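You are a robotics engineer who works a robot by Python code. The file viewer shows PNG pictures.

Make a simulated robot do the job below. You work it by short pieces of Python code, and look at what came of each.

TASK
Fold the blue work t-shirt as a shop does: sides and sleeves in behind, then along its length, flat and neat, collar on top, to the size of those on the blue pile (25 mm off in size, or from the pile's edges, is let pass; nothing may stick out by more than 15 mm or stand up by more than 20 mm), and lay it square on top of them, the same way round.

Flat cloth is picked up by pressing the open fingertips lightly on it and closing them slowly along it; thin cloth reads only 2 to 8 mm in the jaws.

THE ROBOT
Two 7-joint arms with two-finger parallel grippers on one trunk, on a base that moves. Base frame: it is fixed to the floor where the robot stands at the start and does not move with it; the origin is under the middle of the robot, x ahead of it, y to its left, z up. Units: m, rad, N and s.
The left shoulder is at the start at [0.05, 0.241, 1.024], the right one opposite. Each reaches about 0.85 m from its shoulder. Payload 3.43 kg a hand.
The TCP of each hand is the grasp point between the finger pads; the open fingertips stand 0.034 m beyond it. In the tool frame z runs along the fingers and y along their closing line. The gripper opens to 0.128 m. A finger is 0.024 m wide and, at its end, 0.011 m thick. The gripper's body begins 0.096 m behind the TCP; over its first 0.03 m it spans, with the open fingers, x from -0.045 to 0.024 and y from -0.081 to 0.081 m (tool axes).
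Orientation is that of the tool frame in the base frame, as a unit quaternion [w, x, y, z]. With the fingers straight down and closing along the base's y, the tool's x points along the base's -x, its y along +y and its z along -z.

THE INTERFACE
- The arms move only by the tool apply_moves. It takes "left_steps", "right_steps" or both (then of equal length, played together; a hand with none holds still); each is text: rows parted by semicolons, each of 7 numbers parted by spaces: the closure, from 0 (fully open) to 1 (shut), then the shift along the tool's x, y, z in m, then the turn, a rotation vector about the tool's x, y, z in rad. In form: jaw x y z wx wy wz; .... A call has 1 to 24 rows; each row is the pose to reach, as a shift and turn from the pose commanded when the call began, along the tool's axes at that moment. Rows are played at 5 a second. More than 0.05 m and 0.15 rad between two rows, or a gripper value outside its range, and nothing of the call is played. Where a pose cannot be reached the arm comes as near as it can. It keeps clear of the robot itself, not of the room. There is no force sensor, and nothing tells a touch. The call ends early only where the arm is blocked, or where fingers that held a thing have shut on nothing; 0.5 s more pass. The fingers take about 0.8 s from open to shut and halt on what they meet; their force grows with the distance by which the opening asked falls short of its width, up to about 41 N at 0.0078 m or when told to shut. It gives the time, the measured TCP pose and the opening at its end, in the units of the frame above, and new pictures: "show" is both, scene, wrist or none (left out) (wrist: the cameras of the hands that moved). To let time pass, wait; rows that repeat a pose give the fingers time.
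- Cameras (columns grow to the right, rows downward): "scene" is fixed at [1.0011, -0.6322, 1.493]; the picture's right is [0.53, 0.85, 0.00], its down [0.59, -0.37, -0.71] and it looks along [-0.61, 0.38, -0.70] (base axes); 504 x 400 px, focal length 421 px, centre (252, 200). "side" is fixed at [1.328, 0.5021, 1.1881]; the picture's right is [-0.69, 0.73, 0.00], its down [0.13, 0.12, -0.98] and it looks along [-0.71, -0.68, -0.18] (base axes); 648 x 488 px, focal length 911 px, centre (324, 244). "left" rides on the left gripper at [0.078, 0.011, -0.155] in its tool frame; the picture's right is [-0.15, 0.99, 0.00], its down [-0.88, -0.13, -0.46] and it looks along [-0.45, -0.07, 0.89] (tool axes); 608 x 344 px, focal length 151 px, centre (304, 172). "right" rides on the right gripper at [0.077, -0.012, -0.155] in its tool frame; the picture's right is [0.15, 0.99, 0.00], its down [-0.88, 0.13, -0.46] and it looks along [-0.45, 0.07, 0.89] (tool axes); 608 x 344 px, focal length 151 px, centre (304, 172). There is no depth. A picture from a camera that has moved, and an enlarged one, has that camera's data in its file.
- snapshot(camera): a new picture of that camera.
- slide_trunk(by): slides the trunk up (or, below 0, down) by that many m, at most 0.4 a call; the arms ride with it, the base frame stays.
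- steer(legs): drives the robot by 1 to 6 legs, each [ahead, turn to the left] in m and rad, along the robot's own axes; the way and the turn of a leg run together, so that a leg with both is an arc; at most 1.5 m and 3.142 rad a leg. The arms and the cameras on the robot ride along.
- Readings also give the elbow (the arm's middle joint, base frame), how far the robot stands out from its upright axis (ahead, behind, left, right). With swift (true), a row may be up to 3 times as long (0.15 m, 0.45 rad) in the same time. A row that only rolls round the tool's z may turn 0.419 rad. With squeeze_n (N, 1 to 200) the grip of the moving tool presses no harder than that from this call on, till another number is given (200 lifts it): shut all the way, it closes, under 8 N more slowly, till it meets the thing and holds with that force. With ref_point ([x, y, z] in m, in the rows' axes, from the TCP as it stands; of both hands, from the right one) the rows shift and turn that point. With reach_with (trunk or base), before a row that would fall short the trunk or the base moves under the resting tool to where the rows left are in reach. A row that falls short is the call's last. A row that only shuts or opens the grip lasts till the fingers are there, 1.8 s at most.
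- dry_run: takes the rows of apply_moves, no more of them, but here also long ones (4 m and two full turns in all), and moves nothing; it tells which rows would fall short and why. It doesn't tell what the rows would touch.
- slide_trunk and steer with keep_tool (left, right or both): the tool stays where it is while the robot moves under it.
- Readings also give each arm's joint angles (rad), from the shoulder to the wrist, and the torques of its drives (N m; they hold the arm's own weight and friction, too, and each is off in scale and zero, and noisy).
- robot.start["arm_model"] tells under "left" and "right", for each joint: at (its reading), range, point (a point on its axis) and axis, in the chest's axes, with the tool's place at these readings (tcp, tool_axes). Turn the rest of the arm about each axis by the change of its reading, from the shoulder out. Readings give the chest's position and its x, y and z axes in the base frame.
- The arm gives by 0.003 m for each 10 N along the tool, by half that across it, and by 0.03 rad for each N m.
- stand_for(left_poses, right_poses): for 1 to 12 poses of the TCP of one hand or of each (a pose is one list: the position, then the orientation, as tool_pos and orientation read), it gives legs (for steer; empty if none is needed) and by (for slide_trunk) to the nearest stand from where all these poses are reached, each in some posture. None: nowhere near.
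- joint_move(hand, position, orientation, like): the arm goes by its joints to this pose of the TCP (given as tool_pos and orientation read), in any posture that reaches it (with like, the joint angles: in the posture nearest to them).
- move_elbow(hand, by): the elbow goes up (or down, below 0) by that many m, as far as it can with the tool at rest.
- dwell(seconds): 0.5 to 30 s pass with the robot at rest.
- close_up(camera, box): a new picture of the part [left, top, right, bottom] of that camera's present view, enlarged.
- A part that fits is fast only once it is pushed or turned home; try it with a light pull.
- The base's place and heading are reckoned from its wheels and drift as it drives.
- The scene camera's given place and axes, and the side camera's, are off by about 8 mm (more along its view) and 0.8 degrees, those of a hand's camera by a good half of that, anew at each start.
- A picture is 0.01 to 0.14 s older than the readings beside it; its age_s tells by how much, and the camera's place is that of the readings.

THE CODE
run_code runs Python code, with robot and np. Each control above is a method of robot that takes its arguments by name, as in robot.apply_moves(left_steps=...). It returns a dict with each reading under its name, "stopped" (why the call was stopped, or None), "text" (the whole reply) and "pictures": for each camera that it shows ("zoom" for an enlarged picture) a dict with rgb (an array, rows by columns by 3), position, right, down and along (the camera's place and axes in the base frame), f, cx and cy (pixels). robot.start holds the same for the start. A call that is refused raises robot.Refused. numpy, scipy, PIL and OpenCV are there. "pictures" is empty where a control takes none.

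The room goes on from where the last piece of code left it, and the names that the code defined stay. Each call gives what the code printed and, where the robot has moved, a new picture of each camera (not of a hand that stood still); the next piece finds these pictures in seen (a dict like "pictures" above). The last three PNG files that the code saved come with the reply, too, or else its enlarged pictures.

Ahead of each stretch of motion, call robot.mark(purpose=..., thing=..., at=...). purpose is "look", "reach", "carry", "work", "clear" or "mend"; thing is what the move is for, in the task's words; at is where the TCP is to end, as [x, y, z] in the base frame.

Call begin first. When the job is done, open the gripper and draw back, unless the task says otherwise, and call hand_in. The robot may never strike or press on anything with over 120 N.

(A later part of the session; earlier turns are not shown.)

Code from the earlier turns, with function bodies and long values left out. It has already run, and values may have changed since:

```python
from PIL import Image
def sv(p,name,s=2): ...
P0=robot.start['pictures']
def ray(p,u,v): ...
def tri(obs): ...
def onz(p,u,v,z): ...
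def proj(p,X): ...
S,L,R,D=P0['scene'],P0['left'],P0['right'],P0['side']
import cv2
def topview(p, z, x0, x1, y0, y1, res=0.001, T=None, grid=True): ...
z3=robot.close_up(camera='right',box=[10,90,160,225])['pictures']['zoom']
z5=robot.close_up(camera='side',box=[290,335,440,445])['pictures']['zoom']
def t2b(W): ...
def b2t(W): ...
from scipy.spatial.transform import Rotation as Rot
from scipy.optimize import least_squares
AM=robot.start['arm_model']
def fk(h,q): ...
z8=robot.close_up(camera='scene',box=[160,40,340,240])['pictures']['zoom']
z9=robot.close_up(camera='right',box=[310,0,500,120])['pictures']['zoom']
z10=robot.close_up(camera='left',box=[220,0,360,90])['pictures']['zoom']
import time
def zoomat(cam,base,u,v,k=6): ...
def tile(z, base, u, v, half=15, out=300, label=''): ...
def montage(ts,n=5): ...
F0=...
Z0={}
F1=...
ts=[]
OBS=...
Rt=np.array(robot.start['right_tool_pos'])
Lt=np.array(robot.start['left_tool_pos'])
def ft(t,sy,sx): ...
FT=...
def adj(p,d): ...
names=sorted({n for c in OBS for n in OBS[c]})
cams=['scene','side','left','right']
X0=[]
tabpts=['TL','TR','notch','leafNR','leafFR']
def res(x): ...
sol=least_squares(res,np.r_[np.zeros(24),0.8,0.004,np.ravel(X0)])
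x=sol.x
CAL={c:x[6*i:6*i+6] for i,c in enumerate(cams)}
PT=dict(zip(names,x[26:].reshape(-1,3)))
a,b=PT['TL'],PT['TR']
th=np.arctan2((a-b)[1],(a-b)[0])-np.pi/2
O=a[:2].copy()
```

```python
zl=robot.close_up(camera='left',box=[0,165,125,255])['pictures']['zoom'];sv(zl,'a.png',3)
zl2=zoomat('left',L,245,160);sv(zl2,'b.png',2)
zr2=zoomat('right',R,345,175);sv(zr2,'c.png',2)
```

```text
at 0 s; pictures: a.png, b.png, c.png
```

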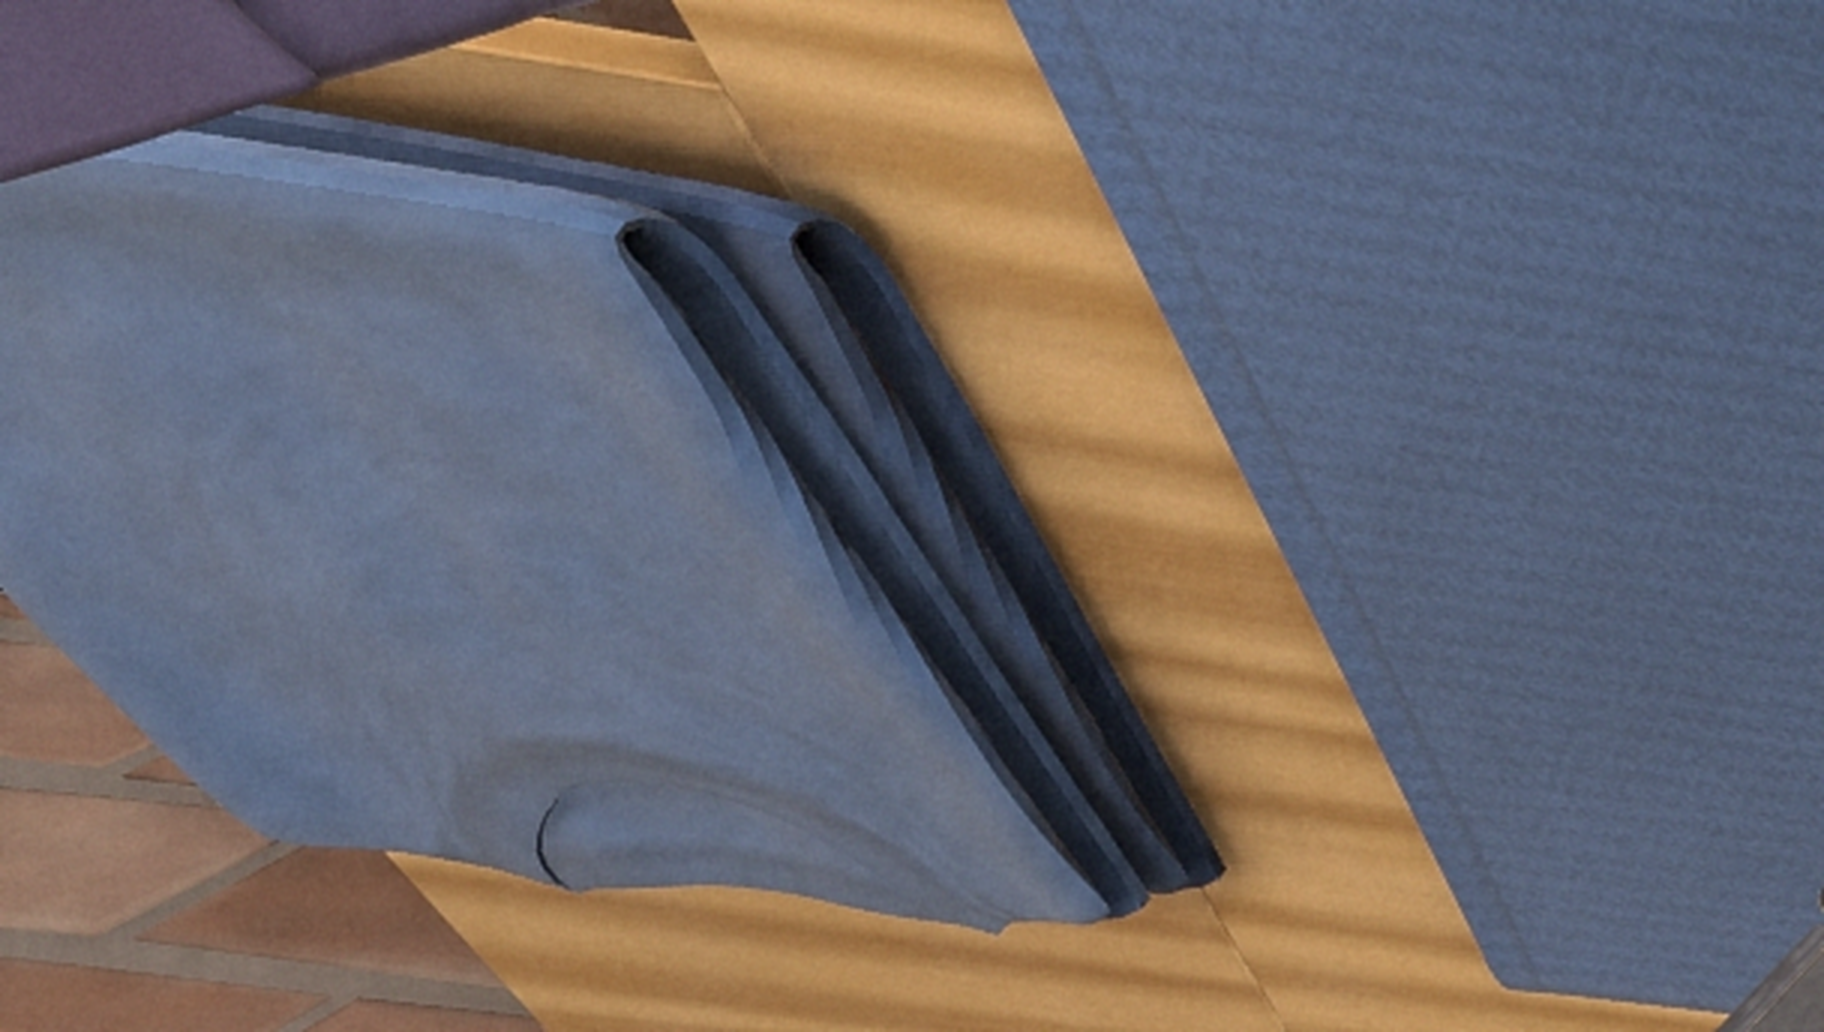

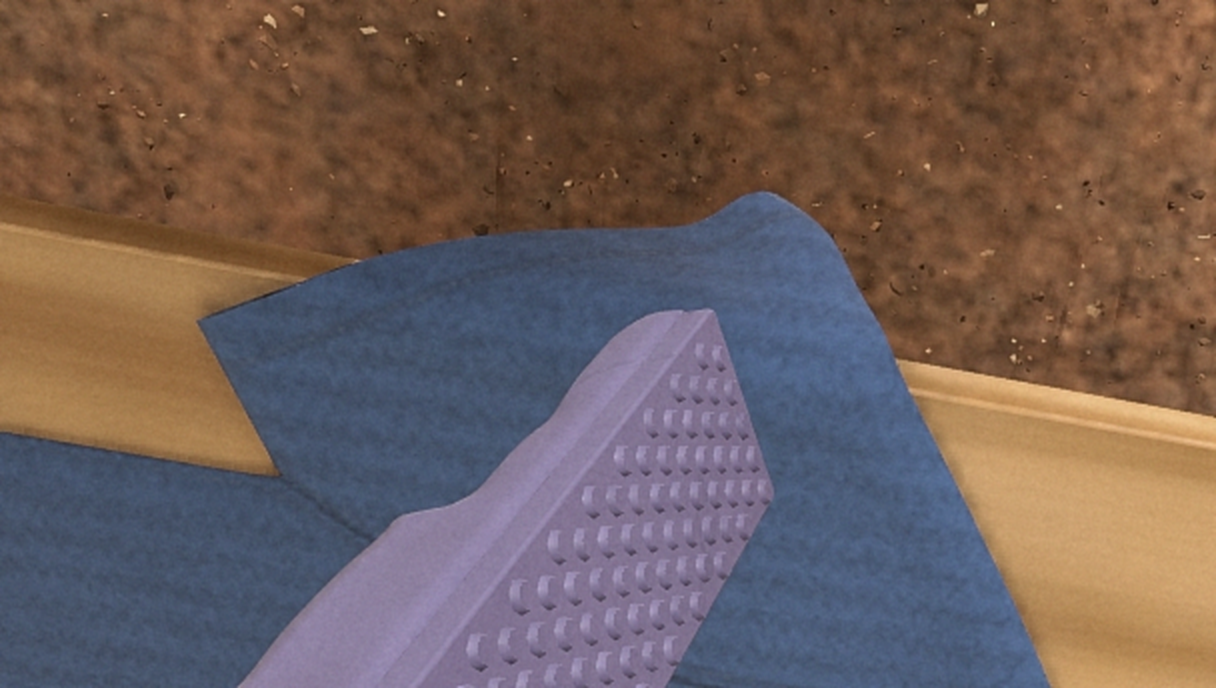

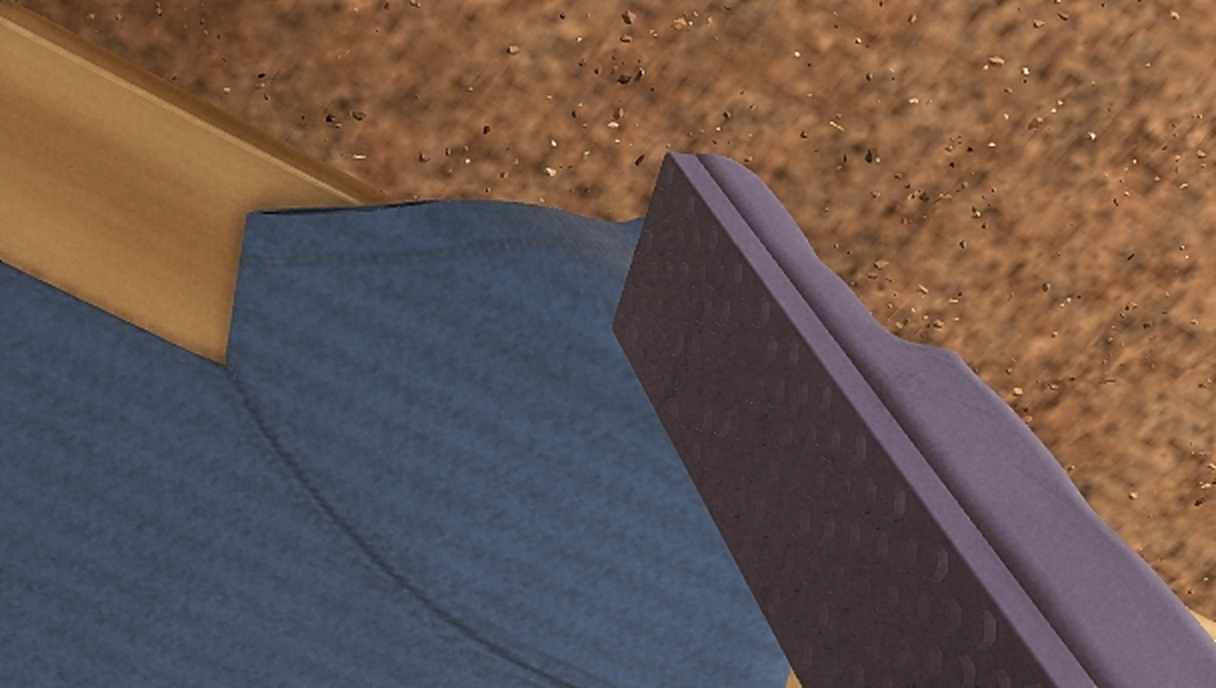

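```python
A=lambda p,c:adj(p,CAL[c])
zlA,z3A=A(zl,'left'),A(z3,'right')
for n,a,b in [('collarR',(570,889),(557,852)),('collarL',(998,934),(925,957)),('loop top',(622,232),(1033,430)),('farL top',(1110,915),(1045,967)),('farL bottom',(1225,870),(1101,947)),('loop low',(797,235),(1123,452))]:
    w,e=tri([(zlA,a[0]/3,a[1]/3),(z3A,b[0]/3,b[1]/3)]);print(n,b2t(w),e)
# sleeve hem/top edge rays: intersect with planes u=const
def onu(p,u,v,uu):
    o,d=ray(p,u,v);ot=b2t(o);dt=b2t(o+d)-ot;return ot+dt*(uu-ot[0])/dt[0]
zl2A=A(zl2,'left')
for px in [(765,192),(830,235),(690,226),(480,237),(895,358)]:
    print(px,[onu(zl2A,px[0]/2,px[1]/2,uu) for uu in (-0.005,-0.015,-0.025)])
z5A=A(z5,'side')
print([onu(z5A,1114/2,592/2,uu) for uu in (-0.005,-0.015,-0.025)])
Image.fromarray(topview(A(S,'scene'),0.802,-0.1,0.55,-0.9,0.05,0.0007,T=t2b)).save('a.png')
```

```text
collarR [ 0.5616 -1.0944  0.8224] [0.0007, 0.0007]
collarL [ 0.5492 -0.9368  0.8265] [0.0001, 0.0001]
loop top [ 0.2071 -0.8894  0.8367] [0.0004, 0.0004]
farL top [ 0.5164 -0.8775  0.834 ] [0.0002, 0.0002]
farL bottom [ 0.5332 -0.8775  0.8024] [0.0011, 0.0011]
loop low [ 0.2192 -0.876   0.8143] [0.0002, 0.0002]
(765, 192) [array([-0.005 , -0.26  ,  0.6757]), array([-0.015 , -0.2536,  0.7021]), array([-0.025 , -0.2473,  0.7284])]
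(830, 235) [array([-0.005 , -0.2313,  0.7035]), array([-0.015 , -0.2262,  0.7286]), array([-0.025 , -0.2211,  0.7537])]
(690, 226) [array([-0.005 , -0.2725,  0.7184]), array([-0.015 , -0.2656,  0.7429]), array([-0.025 , -0.2586,  0.7673])]
(480, 237) [array([-0.005 , -0.3226,  0.7576]), array([-0.015 , -0.3135,  0.7804]), array([-0.025 , -0.3044,  0.8031])]
(895, 358) [array([-0.005 , -0.1926,  0.7884]), array([-0.015 , -0.1892,  0.8098]), array([-0.025 , -0.1858,  0.8312])]
[array([-0.005 , -0.1835,  0.7967]), array([-0.015 , -0.1994,  0.7898]), array([-0.025 , -0.2153,  0.7829])]
at 0 s; pictures: a.png
```

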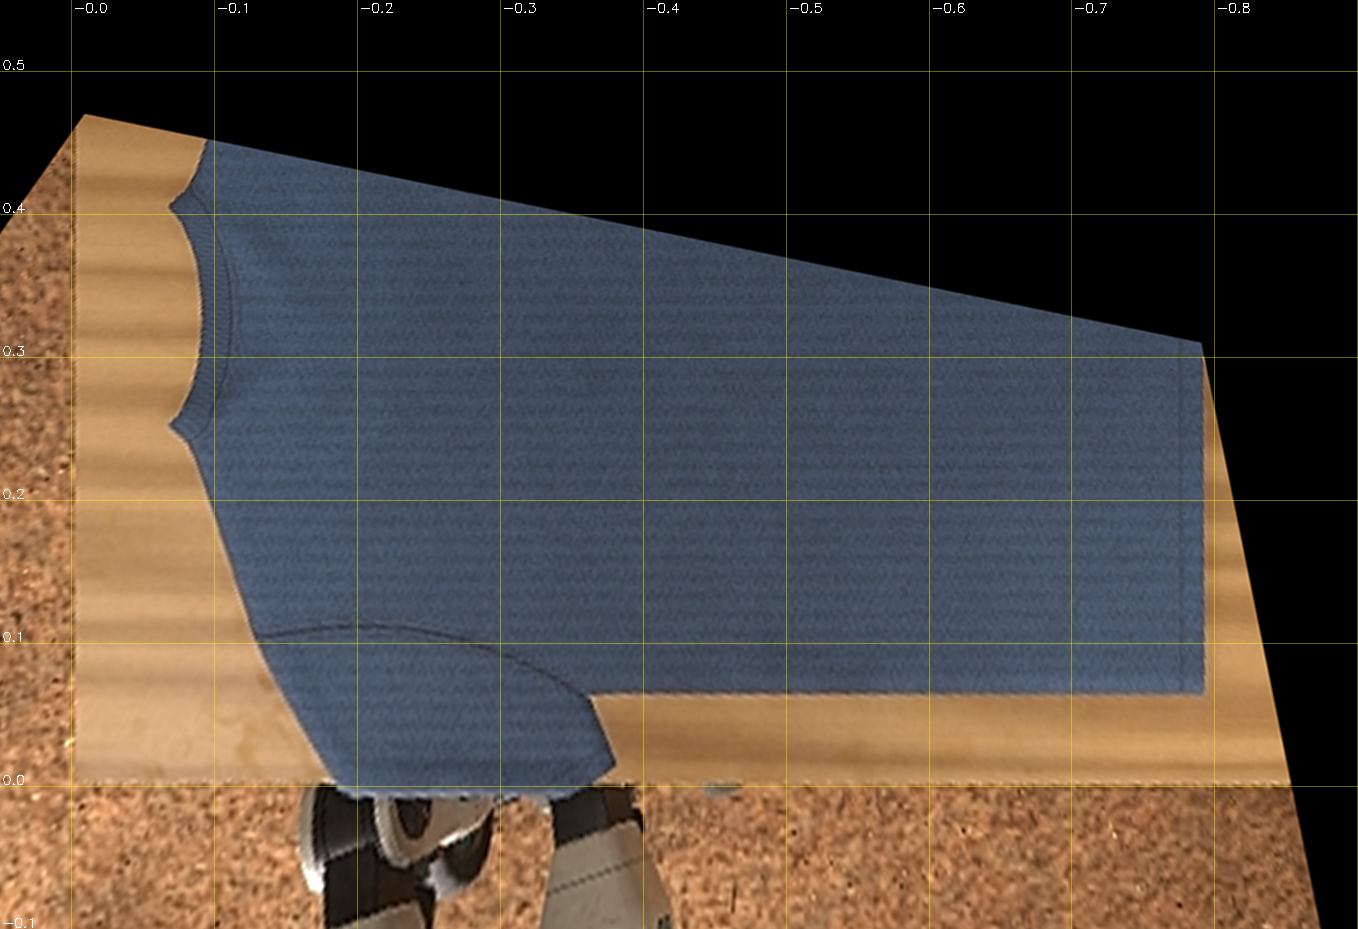

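```python
src=r'''
import numpy as np
from scipy.spatial.transform import Rotation as Rot, Slerp
def rod(a,t):
    K=np.array([[0,-a[2],a[1]],[a[2],0,-a[0]],[-a[1],a[0],0]]);return np.eye(3)+np.sin(t)*K+(1-np.cos(t))*K@K
class Arm:
    def __init__(s,m):
        s.ax=[np.array(a)/np.linalg.norm(a) for a in m['axis']];s.pt=[np.array(p) for p in m['point']];s.at=np.array(m['at'])
        s.lo,s.hi=np.array(m['range']).T;s.tcp=np.array(m['tcp']);T=np.array(m['tool_axes']).T;u,_,v=np.linalg.svd(T);s.T=u@v
    def fk(s,q):
        R=np.eye(3);t=np.zeros(3);P=[];Ax=[]
        for i in range(7):
            P.append(R@s.pt[i]+t);Ax.append(R@s.ax[i]);Ri=rod(s.ax[i],q[i]-s.at[i]);t=t+R@(s.pt[i]-Ri@s.pt[i]);R=R@Ri
        p=R@s.tcp+t;P=np.array(P);Ax=np.array(Ax)
        J=np.vstack([np.cross(Ax,p-P).T,Ax.T]);return p,R@s.T,P,J
    def ik(s,p,R,q0,it=40,ns=0.3):
        q=np.array(q0,float);mid=(s.lo+s.hi)/2;hw=(s.hi-s.lo)/2
        for k in range(it):
            pp,RR,P,J=s.fk(q);e=np.r_[p-pp,0.3*Rot.from_matrix(R@RR.T).as_rotvec()];J=J.copy();J[3:]*=0.3
            if np.linalg.norm(e)<2e-4 and k>5:break
            x=(q-mid)/hw;w=1/(1+30*np.maximum(abs(x)-0.85,0)**2*44)
            Jp=(w[:,None]*J.T)@np.linalg.inv((J*w)@J.T+1e-4*np.eye(6));dq=Jp@e
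            if k<6:
                n=np.linalg.svd(J)[2][-1];g=-(x**7)/hw;dq+=n*np.clip(ns*(n@g),-0.03,0.03)
            m=np.abs(dq).max();q=np.clip(q+dq*min(1,0.3/max(m,1e-9)),s.lo,s.hi)
        pp,RR,P,J=s.fk(q)
        return q,np.linalg.norm(p-pp)+0.3*np.linalg.norm(Rot.from_matrix(R@RR.T).as_rotvec())
    def margin(s,q): return np.minimum(q-s.lo,s.hi-q).min()
def ori(z,x):
    z=np.array(z,float);z/=np.linalg.norm(z);x=np.array(x,float);x=x-z*(x@z);x/=np.linalg.norm(x);return np.array([x,np.cross(z,x),z]).T
def Rz(a): return Rot.from_rotvec([0,0,a]).as_matrix()
def dense(keys,dp=0.03,dr=0.12):
    out=[keys[0]]
    for a,b in zip(keys[:-1],keys[1:]):
        rv=Rot.from_matrix(a[1].T@b[1]).as_rotvec();n=max(1,int(np.ceil(max(np.linalg.norm(np.array(b[0])-a[0])/dp,np.linalg.norm(rv)/dr))))
        for k in range(1,n+1): out.append((np.array(a[0])+(np.array(b[0])-a[0])*k/n,a[1]@Rot.from_rotvec(rv*k/n).as_matrix()))
    return out
'''
open('kin.py','w').write(src);exec(src)
ARM={h:Arm(AM[h]) for h in AM}
def tochest(p,Rm,st):
    # st=(u,v,heading,chest z) in table frame
    Rb=Rz(st[2]);return Rb.T@(np.array(p)-[st[0],st[1],st[3]]),Rb.T@Rm
def body_clear(P,p):
    # rough clearance of elbow/forearm/hand from trunk box
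    pts=[P[3]+(P[5]-P[3])*t for t in np.linspace(0,1,5)]+[P[5]+(p-P[5])*t for t in (.3,.6,1)]+[P[1]+(P[3]-P[1])*.7]
    c=[]
    for x in pts:
        d=np.maximum(np.abs(x-[0.01,0,-0.12])-[0.13,0.15,0.22],0);c.append(np.linalg.norm(d)-0.05)
    return min(c)
def follow(h,path,st,q0):
    qs=[];worst=0;mg=9;cl=9;q=q0
    for p,Rm in path:
        pc,Rc=tochest(p,Rm,st);q2,e=ARM[h].ik(pc,Rc,q)
        if qs: e+=max(0,np.abs(q2-q).max()-0.6)
        q=q2;qs.append(q);worst=max(worst,e);mg=min(mg,ARM[h].margin(q));f=ARM[h].fk(q);cl=min(cl,body_clear(f[2],f[0]))
        if e>0.02:break
    return worst,mg,cl,qs
def search(h,keys,st,n=25,seed=0,show=3):
    rng=np.random.default_rng(seed);path=dense(keys,0.04,0.2);out=[];a=ARM[h]
    for i in range(n):
        pc,Rc=tochest(*path[0],st);q,e=a.ik(pc,Rc,rng.uniform(a.lo,a.hi),it=60)
        if e>0.002: continue
        w,mg,cl,qs=follow(h,path,st,q);out.append((w>0.002,-len(qs),-min(mg,cl*4),w,mg,cl,qs))
    out.sort(key=lambda o:o[:3])
    for o in out[:show]: print('  ',h,'n %d/%d err %.3f margin %.2f clear %.3f'%(len(o[6]),len(path),o[3],o[4],o[5]),o[6][0].round(2),'elb',a.fk(o[6][0])[2][3].round(2),'->',o[6][-1].round(2))
    return out
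def pitch(t,x): # fingers tilted t deg from straight down toward +u, tool x given
    t=np.radians(t);return ori([np.sin(t),0,-np.cos(t)],x)
t0=time.time()
for st in [(-0.36,-0.48,0,1.024),(-0.36,-0.48,0,1.15)]:
    print(st)
    for sx in (1,-1):
        X=[0,sx,0];print(' x',X)
        search('left',[([0,-.24,.775],pitch(90,X)),([-.07,-.24,.80],pitch(90,X)),([-.19,-.235,.90],pitch(35,X)),([-.1,-.235,1.03],pitch(10,X)),([.035,-.235,1.07],pitch(0,X)),([.2,-.235,.98],pitch(0,X)),([.27,-.235,.84],pitch(0,X))],st,n=14,show=2)
        search('right',[([.075,-.775,.833],pitch(0,X)),([-.08,-.775,.86],pitch(0,X)),([.035,-.775,.94],pitch(0,X)),([.135,-.775,.84],pitch(0,X))],st,n=14,show=2)
print(time.time()-t0)
```

```text
(-0.36, -0.48, 0, 1.024)
 x [0, 1, 0]
   left n 4/25 err 0.158 margin 0.00 clear 0.040 [-0.85  0.31 -0.14  2.4   1.47  0.32 -2.95] elb [-0.16  0.33 -0.21] -> [-1.09  1.19 -0.54  2.51  1.6   1.24 -2.96]
   left n 4/25 err 0.158 margin 0.00 clear 0.040 [-0.85  0.32 -0.15  2.4   1.49  0.34 -2.95] elb [-0.16  0.34 -0.21] -> [-1.09  1.19 -0.54  2.51  1.6   1.24 -2.96]
   right n 13/13 err 0.000 margin 0.07 clear 0.152 [ 2.36  0.87 -2.46  1.88 -1.17  1.23 -0.85] elb [ 0.21 -0.47  0.14] -> [ 1.93  0.88 -1.91  1.61 -1.35  1.5  -0.89]
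   right n 13/13 err 0.000 margin 0.07 clear 0.152 [ 2.28  0.93 -2.34  1.88 -1.23  1.3  -0.82] elb [ 0.21 -0.48  0.12] -> [ 1.92  0.88 -1.91  1.61 -1.35  1.51 -0.89]
 x [0, -1, 0]
   left n 4/25 err 0.148 margin 0.00 clear 0.040 [2.86 2.07 2.2  2.4  1.76 1.21 0.26] elb [ 0.02  0.51 -0.16] -> [2.52 1.81 2.1  2.51 1.63 1.44 0.18]
   left n 4/25 err 0.158 margin 0.00 clear 0.040 [-0.85  0.31 -0.14  2.4  -1.66 -0.33 -2.95] elb [-0.16  0.33 -0.21] -> [-1.09  1.2  -0.54  2.51 -1.55 -1.24 -2.96]
   right n 13/13 err 0.000 margin 0.07 clear 0.152 [-0.92  2.19  0.88  1.88 -1.26  1.34  2.34] elb [ 0.21 -0.49  0.11] -> [-0.89  2.41  0.73  1.61 -1.07  1.25  2.16]
   right n 13/13 err 0.000 margin 0.07 clear 0.152 [-0.85  2.22  0.79  1.88 -1.22  1.29  2.32] elb [ 0.21 -0.48  0.12] -> [-0.89  2.41  0.73  1.61 -1.07  1.25  2.16]
(-0.36, -0.48, 0, 1.15)
 x [0, 1, 0]
   left n 5/25 err 0.164 margin 0.00 clear 0.041 [-0.74  0.13 -0.1   1.92 -2.73 -0.42  1.22] elb [-0.14  0.28 -0.24] -> [-1.15  0.84 -0.42  2.51 -1.45 -0.88  0.14]
   right n 13/13 err 0.000 margin 0.06 clear 0.152 [ 0.61  0.77 -0.54  1.86 -2.15  1.94 -0.94] elb [ 0.2  -0.45 -0.18] -> [ 1.26  0.89 -1.37  1.6  -1.76  1.53 -0.88]
   right n 13/13 err 0.000 margin 0.06 clear 0.152 [ 0.61  0.77 -0.54  1.86 -2.15  1.94 -0.94] elb [ 0.2  -0.45 -0.18] -> [ 1.26  0.89 -1.37  1.6  -1.76  1.53 -0.88]
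 x [0, -1, 0]
   left n 6/25 err 0.147 margin 0.00 clear 0.040 [2.88 2.29 2.15 1.92 1.53 1.15 0.56] elb [ 0.    0.46 -0.21] -> [2.47 1.81 2.07 2.51 1.93 1.39 0.14]
   left n 6/25 err 0.138 margin 0.00 clear 0.041 [ 0.81  0.76 -2.37  1.92 -1.09 -1.89 -2.42] elb [ 0.21  0.44 -0.17] -> [ 0.26  1.33 -2.03  2.51 -1.18 -1.59 -2.92]
   right n 13/13 err 0.000 margin 0.06 clear 0.152 [ 0.62  0.78 -0.55  1.86 -2.14  1.93  2.21] elb [ 0.2  -0.45 -0.18] -> [ 1.25  0.89 -1.35  1.6  -1.77  1.54  2.26]
   right n 13/13 err 0.000 margin 0.06 clear 0.152 [ 0.64  0.81 -0.6   1.86 -2.1   1.9   2.23] elb [ 0.2  -0.46 -0.17] -> [ 1.25  0.89 -1.36  1.6  -1.77  1.54  2.26]
4.765362501144409
at 0 s; pictures: none, as the robot has not moved
```

```python
def chain(h,segs,q0,verbose=True):
    q=np.array(q0);ok=True
    for name,keys,st in segs:
        path=dense(keys,0.04,0.2)
        # blend from present pose
        f=ARM[h].fk(q);Rb=Rz(st[2]);cur=(Rb@f[0]+[st[0],st[1],st[3]],Rb@f[1])
        path=dense([cur,keys[0]],0.04,0.2)[1:]+path
        w,mg,cl,qs=follow(h,path,st,q);q=qs[-1]
        if verbose: print('   %-8s n %d/%d err %.3f mg %.2f cl %.3f'%(name,len(qs),len(path),w,mg,cl),q.round(2),'elb',ARM[h].fk(q)[2][3].round(2))
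    return q
for cz in (1.024,1.12):
  st=(-0.50,-0.48,0,cz);print(st)
  for sx in (1,-1):
    X=[0,sx,0];print(' x',X)
    o=search('left',[([0,-.24,.775],pitch(90,X)),([-.07,-.24,.80],pitch(90,X)),([-.09,-.235,.85],pitch(30,X)),([-.21,-.235,.87],pitch(10,X)),([-.15,-.235,1.0],pitch(0,X)),([.03,-.235,1.07],pitch(0,X))],st,n=30,show=4)
X=[0,-1,0]
o=search('right',[([.075,-.775,.833],pitch(0,X)),([-.08,-.775,.86],pitch(0,X)),([.035,-.775,.94],pitch(0,X))],(-0.50,-0.48,0,1.024),n=30,show=8)
```

```text
(-0.5, -0.48, 0, 1.024)
 x [0, 1, 0]
   left n 5/22 err 0.075 margin 0.00 clear 0.055 [ 1.45  0.82 -2.46  2.14 -0.7  -1.63  0.71] elb [ 0.27  0.46 -0.04] -> [ 1.25  1.25 -1.97  2.51 -0.35 -1.4   0.19]
   left n 5/22 err 0.080 margin 0.00 clear 0.055 [-0.32  0.19 -0.12  2.14  2.52  0.3   2.31] elb [-0.03  0.3  -0.3 ] -> [-0.23  0.85 -0.36  2.51  2.84  1.14  2.57]
   left n 5/22 err 0.082 margin 0.00 clear 0.042 [-0.33  0.02 -0.02  2.14 -0.1  -0.24 -1.46] elb [-0.03  0.25 -0.3 ] -> [-0.39  0.15 -0.04  2.51 -0.06 -1.   -1.39]
   left n 5/22 err 0.075 margin 0.00 clear 0.055 [ 1.37  0.88 -2.36  2.14 -0.74 -1.58  0.65] elb [ 0.25  0.47 -0.06] -> [ 1.18  1.25 -1.9   2.51 -0.35 -1.4   0.17]
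 x [0, -1, 0]
   left n 5/22 err 0.076 margin 0.00 clear 0.055 [ 0.2   0.95 -0.97  2.14 -0.99 -1.03 -2.96] elb [ 0.1   0.48 -0.19] -> [ 1.1   1.26 -1.81  2.51 -0.35 -1.39 -3.  ]
   left n 5/22 err 0.081 margin 0.00 clear 0.055 [-0.25  0.49 -0.32  2.14 -0.96 -0.53  2.86] elb [-0.    0.38 -0.27] -> [-0.33  0.62 -0.22  2.51 -0.24 -1.08  2.31]
   left n 5/22 err 0.075 margin 0.00 clear 0.055 [ 1.45  0.82 -2.46  2.14 -0.7  -1.63 -2.43] elb [ 0.27  0.46 -0.04] -> [ 1.45  1.21 -2.17  2.51 -0.35 -1.43 -2.88]
   left n 5/22 err 0.075 margin 0.00 clear 0.055 [ 0.66  1.04 -1.51  2.14 -0.93 -1.25 -2.79] elb [ 0.16  0.5  -0.14] -> [ 1.18  1.25 -1.9   2.51 -0.35 -1.4  -2.97]
(-0.5, -0.48, 0, 1.12)
 x [0, 1, 0]
   left n 12/22 err 0.031 margin 0.00 clear 0.040 [-0.34 -0.   -0.    1.82 -0.    0.09 -1.57] elb [-0.03  0.24 -0.3 ] -> [ 0.51  1.03 -0.56  2.51  1.06 -1.87 -0.43]
   left n 12/22 err 0.035 margin 0.00 clear 0.055 [ 1.08  0.76 -2.27  1.82 -0.85 -1.58  0.78] elb [ 0.25  0.44 -0.12] -> [ 1.38  1.26 -1.51  2.51  1.19 -1.49 -0.25]
   left n 12/22 err 0.032 margin 0.00 clear 0.055 [-0.06  0.69 -0.73  1.82 -1.39 -0.79  0.38] elb [ 0.05  0.43 -0.25] -> [ 0.67  1.12 -0.74  2.51  1.11 -1.76 -0.37]
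   left n 12/22 err 0.031 margin 0.00 clear -0.050 [-0.32  0.18 -0.16  1.82  1.24  0.22 -2.67] elb [-0.03  0.3  -0.3 ] -> [ 0.51  1.03 -0.56  2.51  1.06 -1.87 -0.43]
 x [0, -1, 0]
   left n 12/22 err 0.031 margin 0.00 clear 0.030 [-0.34 -0.04  0.03  1.82 -0.41  0.09  1.95] elb [-0.03  0.23 -0.3 ] -> [ 0.51  1.03 -0.56  2.51  1.06 -1.87  2.71]
   left n 12/22 err 0.032 margin 0.00 clear -0.031 [-0.31 -0.25  0.2   1.82 -1.35  0.28  2.74] elb [-0.02  0.17 -0.29] -> [ 0.55  1.06 -0.61  2.51  1.08 -1.84  2.73]
   left n 12/22 err 0.032 margin 0.00 clear -0.033 [-0.31 -0.25  0.21  1.82 -1.36  0.28  2.74] elb [-0.02  0.17 -0.29] -> [ 0.55  1.06 -0.61  2.51  1.08 -1.84  2.73]
   left n 10/22 err 0.035 margin 0.00 clear 0.055 [ 1.2   0.66 -2.46  1.82 -0.74 -1.68 -2.26] elb [ 0.28  0.42 -0.11] -> [ 2.28  0.94 -2.57  2.48  0.96 -0.98 -3.  ]
   right n 9/9 err 0.000 margin 0.23 clear 0.163 [ 2.05  0.55 -2.33  1.18 -0.99  1.31  1.96] elb [ 0.3  -0.39  0.11] -> [ 2.09  0.71 -1.93  1.29 -1.2   1.67  2.1 ]
   right n 9/9 err 0.000 margin 0.08 clear 0.173 [ 1.33  0.59 -0.94  1.18 -1.97  1.93  2.02] elb [ 0.31 -0.4  -0.05] -> [ 1.96  0.74 -1.72  1.29 -1.32  1.76  2.13]
   right n 9/9 err 0.000 margin 0.08 clear 0.173 [ 1.32  0.59 -0.94  1.18  1.17 -1.93 -1.12] elb [ 0.31 -0.4  -0.05] -> [ 1.95  0.74 -1.7   1.29  1.81 -1.77 -1.01]
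   right n 9/9 err 0.000 margin 0.05 clear 0.171 [ 1.3   0.58 -0.89  1.18 -2.01  1.95  2.01] elb [ 0.31 -0.4  -0.06] -> [ 1.96  0.74 -1.72  1.29 -1.33  1.76  2.13]
   right n 9/9 err 0.000 margin 0.01 clear 0.168 [-1.14  2.56  0.91  1.18  2.06 -1.36 -1.15] elb [ 0.3 -0.4  0.1] -> [-0.92  2.49  0.96  1.29  2.1  -1.56 -1.09]
   right n 9/9 err 0.000 margin 0.01 clear 0.168 [-1.14  2.56  0.91  1.18  2.06 -1.36 -1.15] elb [ 0.3 -0.4  0.1] -> [-0.92  2.49  0.96  1.29  2.1  -1.56 -1.09]
   right n 9/9 err 0.000 margin 0.00 clear 0.167 [-1.13  2.57  0.88  1.18 -1.05  1.34  1.98] elb [ 0.3 -0.4  0.1] -> [-0.9   2.5   0.93  1.29 -1.02  1.54  2.04]
   right n 9/9 err 0.000 margin 0.00 clear 0.167 [-1.13  2.57  0.88  1.18 -1.05  1.34  1.98] elb [ 0.3 -0.4  0.1] -> [-0.9   2.5   0.93  1.29 -1.02  1.54  2.04]
at 0 s; pictures: none, as the robot has not moved
```

```python
def wrap(a): return (a+np.pi)%(2*np.pi)-np.pi
def stand(r):
    x,y,hd=r['robot x, y, heading'];p=b2t([x,y,0]);return (p[0],p[1],wrap(hd-th),r['chest position'][2])
def legs_to(st,u,v,hd):
    d=np.array([u-st[0],v-st[1]]);a=np.arctan2(d[1],d[0]);return [[0,float(wrap(a-st[2]))],[float(np.linalg.norm(d)),0],[0,float(wrap(hd-a))]]
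st=stand(robot.start);print(st)
lg=legs_to(st,-0.44,-0.48,0);print(lg)
robot.mark(purpose='reach',thing='blue work t-shirt',at=[float(x) for x in t2b([0.0765,-0.771,0.833])])
r=robot.steer(legs=lg);print(r['text']);print(stand(r))
```

```text
(np.float64(-0.5112372700113911), np.float64(-0.21373532316318095), np.float64(0.35266583583294686), 1.0237)
[[0, -1.6620417273857528], [0.2756295099761481, 0], [0, 1.309375891552806]]
time: 9.3
left_tool_pos: [0.3109, -0.4126, 1.1214]
left_orientation: [0.0, 0.172, 0.985, -0.001]
left_grip_width: 0.128
left_joint angles: [2.524, 0.061, -1.812, 1.182, 2.512, -1.796, 1.114]
left_joint torques: [10.59, 2.71, 2.04, -6.22, 0.02, -0.13, -0.05]
left_elbow: [0.267, -0.126, 1.274]
right_tool_pos: [0.1271, -0.7556, 1.1122]
right_orientation: [-0.001, 0.173, 0.985, 0.0]
right_grip_width: 0.128
right_joint angles: [0.115, 2.314, 0.344, 1.627, -0.754, 1.894, -2.854]
right_joint torques: [5.32, 7.38, 3.94, -3.24, -0.05, -0.09, -0.04]
right_elbow: [-0.151, -0.725, 1.239]
trunk travel left (down, up): [-0.195, 0.206]
robot x, y, heading: [-0.0371, -0.2753, -0.346]
stands out: [0.42, 0.28, 0.31, 0.54]
chest position: [-0.0345, -0.2733, 1.0237]
chest axes: [[0.9405, -0.3399, 0.0001], [0.3399, 0.9405, 0.0002], [-0.0001, -0.0002, 1.0]]
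(np.float64(-0.45116324324115353), np.float64(-0.4866842768296289), np.float64(0.00666583583294722), 1.0237)
at 9 s; pictures: scene, right, left, side
```

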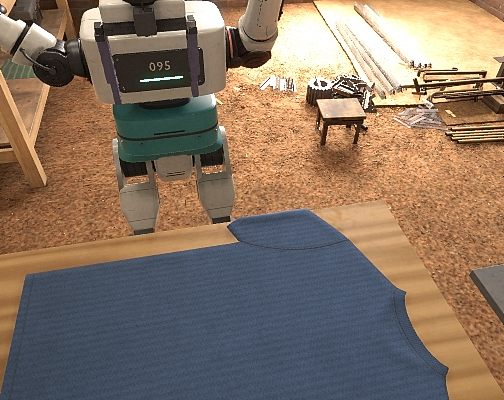

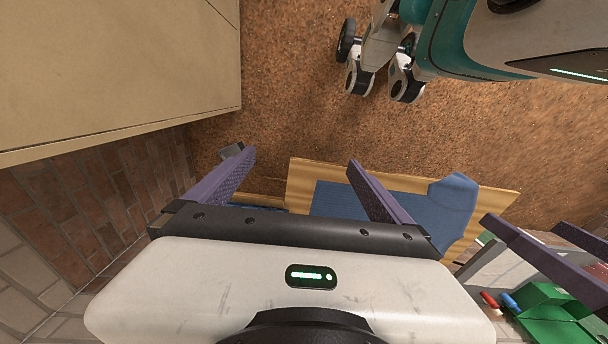

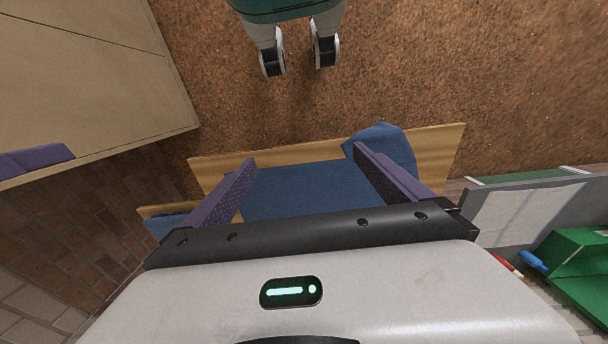

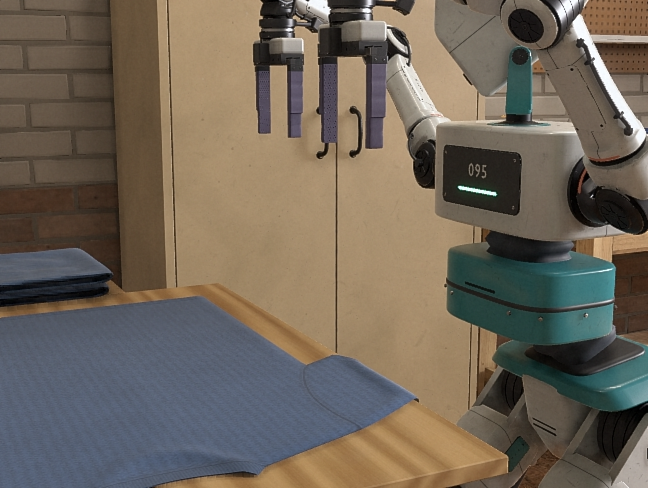

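```python
TP={n:b2t(PT[n]) for n in names}
DR=np.zeros(3) # drift: table frame as seen in odometry frame (du,dv,dtheta)
def t2o(W):
    W=np.array(W,float);c,s=np.cos(DR[2]),np.sin(DR[2]);o=W.copy();o[...,0]=DR[0]+c*W[...,0]-s*W[...,1];o[...,1]=DR[1]+s*W[...,0]+c*W[...,1];return t2b(o)
def o2t(W):
    W=b2t(W);c,s=np.cos(DR[2]),np.sin(DR[2]);o=W.copy();a=W[...,0]-DR[0];b=W[...,1]-DR[1];o[...,0]=c*a+s*b;o[...,1]=-s*a+c*b;return o
def TF(c): return t2o if c in('left','right') else t2b
def marks(pics,items,fn='a.png',half=15):
    ts=[];out=[]
    for c,n in items:
        W=TP[n] if isinstance(n,str) else np.array(n)
        uv=proj(A(pics[c],c),TF(c)(W));z=zoomat(c,pics[c],*uv);ts.append(tile(z,pics[c],*uv,half=half,label='%s %s'%(c,n)));out.append((c,W,uv))
    Image.fromarray(montage(ts,min(5,len(ts)))).save(fn);return out
def reg(pics,mk,px,half=15):
    global DR
    def f(d):
        global DR
        DR=d;r=[]
        for i,((c,W,uv),p) in enumerate(zip(mk,px)):
            if p is None: continue
            m=uv+(np.array([p[0]%300,p[1]%300])-150)*half/150
            r+=list(proj(A(pics[c],c),t2o(W))-m)
        return np.array(r)
    s=least_squares(f,DR.copy(),x_scale=0.01);DR=s.x;print('drift',DR,'res',s.fun.round(1))
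pics=dict(seen)
mk=marks(pics,[('left','TL'),('left','TR'),('left','slvlo'),('left','sho'),('left','leafNR'),('right','TL'),('right','TR'),('right','hemN'),('right','pit'),('right','sho')])
```

```text
at 9 s; pictures: a.png
```

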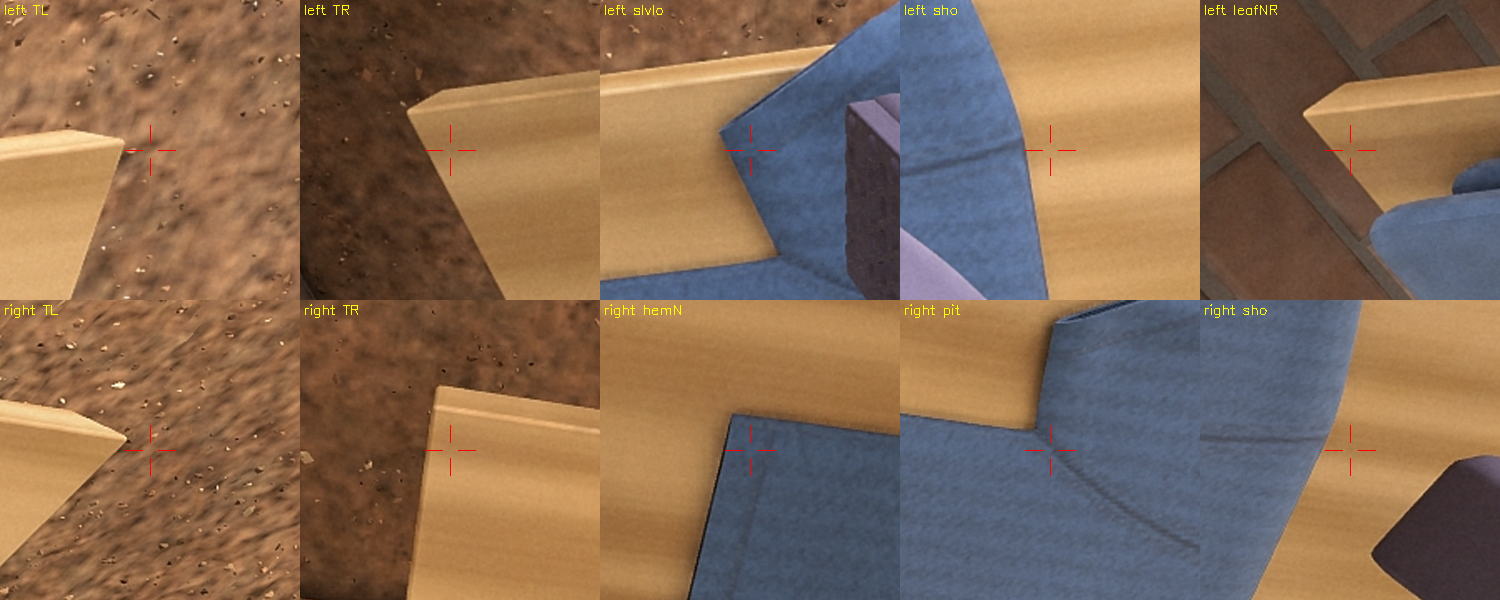

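```python
reg(pics,mk,[(125,142),(407,111),(719,132),(1023,141),(1303,114),(127,438),(434,407),(732,414),(1036,430),(1329,438)])
def stand(r):
    p=o2t(r['chest position']);ax=r['chest axes'][0];return (float(p[0]),float(p[1]),float(wrap(np.arctan2(ax[1],ax[0])-th-DR[2])),float(p[2]))
def Ro(Rt_): return Rz(th+DR[2])@Rt_
def quat(Rm):
    x,y,z,w=Rot.from_matrix(Rm).as_quat();return [float(w),float(x),float(y),float(z)]
def q2R(q): return Rot.from_quat([q[1],q[2],q[3],q[0]]).as_matrix()
def pose_t(r,h): return o2t(r[h+'_tool_pos']),Rz(-th-DR[2])@q2R(r[h+'_orientation'])
st=stand(r);print(st)
XL=[0,1,0];XR=[0,-1,0]
s2=(-0.2,-0.48,0,1.024);s3=(-0.25,-0.72,0,1.024)
for q0 in ([2.2,0.6,-2.2,1.5,2.1,-1.4,-1.0],):
    pc,Rc=tochest([.035,-.186,.93],pitch(0,XL),st);qL,e=ARM['left'].ik(pc,Rc,q0,it=80);print(qL,e)
    chain('left',[('near',[([.035,-.186,.833],pitch(0,XL)),([-.102,-.186,.85],pitch(0,XL)),([.03,-.186,.96],pitch(0,XL)),([.18,-.186,.845],pitch(0,XL))],st),
      ('far',[([.46,-.186,.833],pitch(0,XL)),([.3,-.186,.96],pitch(0,XL)),([.16,-.186,.845],pitch(0,XL))],s2),
      ('hem',[([.25,-.775,.833],pitch(0,[1,0,0])),([.25,-.85,1.18],pitch(0,[1,0,0])),([.25,-.36,.85],pitch(0,[1,0,0]))],s3)],qL)
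    pc,Rc=tochest([.0765,-.771,.93],pitch(0,XR),st);qR,e=ARM['right'].ik(pc,Rc,q0,it=80);print(qR,e)
    chain('right',[('near',[([.0765,-.771,.833],pitch(0,XR)),([-.06,-.771,.85],pitch(0,XR)),([.03,-.771,.92],pitch(0,XR)),([.14,-.771,.845],pitch(0,XR))],st),
      ('far',[([.42,-.771,.833],pitch(0,XR)),([.3,-.771,.92],pitch(0,XR)),([.2,-.771,.845],pitch(0,XR))],s2),
      ('hem',[([.085,-.775,.833],pitch(0,[-1,0,0])),([.085,-.85,1.18],pitch(0,[-1,0,0])),([.085,-.36,.85],pitch(0,[-1,0,0]))],s3)],qR)
```

```text
drift [-0.0027 -0.0086 -0.0134] res [-0.2  0.3 -0.2  0.3  0.3 -0.1 -0.1  0.1 -0.7  0.4  0.9  0.4 -0.4 -0.
 -0.   0.1  0.1  0.1  0.6  0.1]
(-0.44032352246473405, -0.4812346399164754, 0.019254744148196057, 1.0237)
[ 2.2722  0.804  -2.1275  1.5895  2.0347 -1.5533 -0.9433] 6.68518318050821e-05
   near     n 18/18 err 0.000 mg 0.26 cl 0.153 [ 1.77  0.44 -1.84  0.77  1.83 -1.57 -1.28] elb [0.33 0.36 0.05]
   far      n 13/13 err 0.003 mg 0.10 cl 0.117 [ 2.03  1.21 -1.89  2.17  1.77 -1.58 -0.63] elb [0.17 0.52 0.05]
   hem      n 16/35 err 0.022 mg 0.00 cl 0.032 [ 2.06 -0.4  -1.58  0.32  1.93 -1.92 -2.33] elb [0.3  0.1  0.13]
[ 2.2223  0.7533 -2.1284  1.4349  2.0348 -1.5624 -1.0037] 6.445900880877066e-05
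   near     n 15/15 err 0.000 mg 0.31 cl 0.181 [ 1.83  0.67 -1.85  1.17  1.8  -1.55 -1.08] elb [ 0.3  -0.42  0.06]
   far      n 11/11 err 0.000 mg 0.32 cl 0.159 [ 1.97  1.11 -1.86  2.02  1.76 -1.56 -0.69] elb [ 0.19 -0.51  0.06]
   hem      n 29/33 err 0.093 mg 0.00 cl 0.026 [ 2.06 -0.4  -1.57  0.92  2.05 -1.63  1.45] elb [ 0.3  -0.1   0.13]
at 9 s; pictures: none, as the robot has not moved
```

```python
CMD={};JAW={'left':0.0,'right':0.0}
def sync(r,hs=('left','right')):
    for h in hs: CMD[h]=(np.array(r[h+'_tool_pos']),q2R(r[h+'_orientation']))
def cur(h): return o2t(CMD[h][0]),Rz(-th-DR[2])@CMD[h][1]
def jw(w): return float(np.clip(1-w/0.128,0,1))
def rows(h,poses):
    p0,R0=CMD[h];out=[]
    for p,Rm,j in poses:
        d=R0.T@(t2o(p)-p0);w=Rot.from_matrix(R0.T@Ro(Rm)).as_rotvec()
        out.append(' '.join('%.5f'%x for x in [j,*d,*w]))
    return '; '.join(out)
def rep(r):
    print('stopped:',r['stopped'],'t',r['time'],'stand',np.round(stand(r),3))
    for h in ('left','right'):
        p,Rm=pose_t(r,h);c=cur(h);print(' ',h,p,'off',(p-c[0])*1000,'ang %.3f'%np.linalg.norm(Rot.from_matrix(Rm@c[1].T).as_rotvec()),'w',r[h+'_grip_width'],'q',np.round(r[h+'_joint angles'],2),'tq',r[h+'_joint torques'])
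def go(left=None,right=None,dry=False,**kw):
    global r
    a={}
    if left is not None:a['left_steps']=rows('left',left)
    if right is not None:a['right_steps']=rows('right',right)
    if dry:
        d=robot.dry_run(**a);print(d['text']);return d
    r=robot.apply_moves(**a,**kw)
    for h,ps in (('left',left),('right',right)):
        if ps is not None: CMD[h]=(t2o(ps[-1][0]),Ro(ps[-1][1]));JAW[h]=ps[-1][2]
    if r['stopped'] or 'short' in r['text']: print(r['text']);sync(r)
    rep(r);return r
def ease(n):
    t=np.arange(1,n+1)/n;return 0.5*t+0.5*(3*t**2-2*t**3)
def line(h,p,Rm,j,n,start=None,e=True):
    p0,R0,j0=start if start is not None else (*cur(h),JAW[h]);rv=Rot.from_matrix(R0.T@Rm).as_rotvec()
    return [(np.array(p0)+(np.array(p)-p0)*t,R0@Rot.from_rotvec(rv*t).as_matrix(),j0+(j-j0)*t) for t in (ease(n) if e else np.arange(1,n+1)/n)]
sync(r)
robot.mark(purpose='reach',thing='near hem corner and near sleeve of the t-shirt',at=[float(x) for x in t2o([.0765,-.771,.86])])
pR=t2o([.0765,-.771,.95]);RR=Ro(pitch(0,XR))
r=robot.joint_move(hand='right',position=[float(x) for x in pR],orientation=quat(RR),like=[float(x) for x in qR]);CMD['right']=(pR,RR);rep(r)
Lp=line('left',[.035,-.186,.865],pitch(0,XL),jw(.046),15);Rp=line('right',[.0765,-.771,.865],pitch(0,XR),jw(.046),15)
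d=go(Lp,Rp,dry=True)
```

```text
stopped: None t 15.2 stand [-0.44  -0.481  0.02   1.024]
  left [-0.0679 -0.4872  1.1213] off [ 0.0436  0.4451 -0.1   ] ang 0.000 w 0.128 q [ 2.52  0.06 -1.82  1.18  2.51 -1.8   1.11] tq [11.04, 3.37, 2.05, -6.14, 0.05, -0.02, 0.05]
  right [ 0.0767 -0.7703  0.9504] off [0.206  0.6738 0.4   ] ang 0.002 w 0.128 q [ 2.19  0.76 -2.02  1.4   2.   -1.65 -1.  ] tq [12.9, -2.72, 5.66, -1.8, 0.01, 0.04, 0.01]
every row is in reach
at 15 s; pictures: scene, right, side
```

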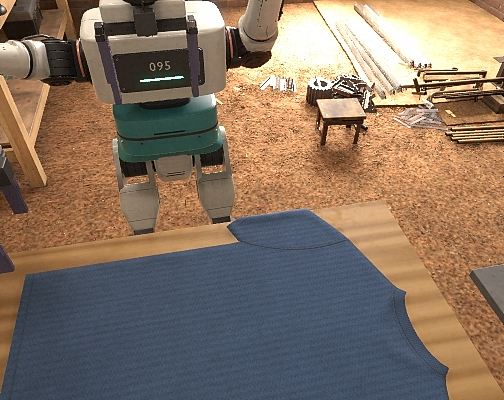

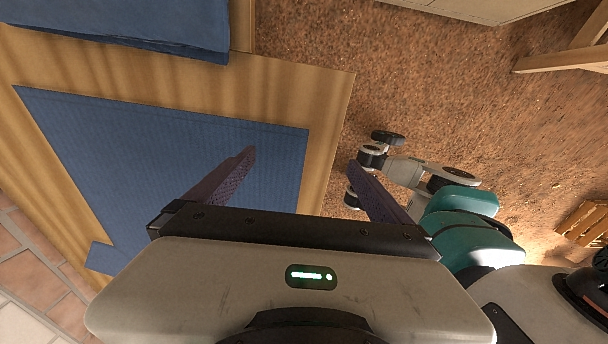

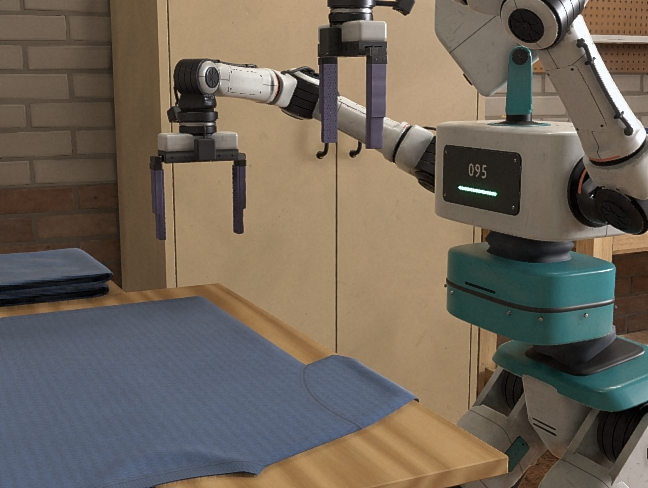

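```python
picR1=seen['right']
go(Lp,Rp,show='both')
def overlay(p,c,pts,s=2,fn='a.png'):
    im=cv2.resize(p['rgb'],None,fx=s,fy=s,interpolation=cv2.INTER_CUBIC)
    for W in pts:
        uv=proj(A(p,c),TF(c)(W))*s;cv2.circle(im,(int(round(uv[0]*8-4)),int(round(uv[1]*8-4))),24,(255,0,0),1,cv2.LINE_AA,3)
    Image.fromarray(im).save(fn)
def look(c,W,k=3,pts=(),fn='a.png',s=2):
    b=robot.snapshot(camera=c)['pictures'][c] if c in('left','right') else P0[c]
    z=zoomat(c,b,*proj(A(b,c),TF(c)(W)),k=k);overlay(z,c,pts,s,fn);return z
def foot(u,v,w,z=0.802): return [[u+a*w/2,v+b*.012,z] for a in(-1,1) for b in(-1,1)]
look('left',[.035,-.186,.8],3,foot(.035,-.186,.046)+[TP['sho']],'a.png')
look('right',[.0765,-.771,.8],3,foot(.0765,-.771,.046)+[TP['hemN']],'b.png')
```

```text
stopped: None t 18.6 stand [-0.44  -0.481  0.02   1.023]
  left [ 0.0351 -0.1852  0.8648] off [ 0.1319  0.7562 -0.2   ] ang 0.005 w 0.0461 q [ 2.    0.89 -1.91  1.66  1.83 -1.55 -0.87] tq [13.73, -2.12, 5.31, -3.16, -0.09, -0.03, 0.06]
  right [ 0.077  -0.7705  0.8645] off [ 0.5002  0.4653 -0.5   ] ang 0.004 w 0.0461 q [ 2.07  0.8  -2.07  1.51  1.92 -1.48 -0.95] tq [13.52, -2.11, 5.85, -1.68, -0.1, -0.06, -0.02]
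at 19 s; pictures: scene, right, left, side, a.png, b.png
```

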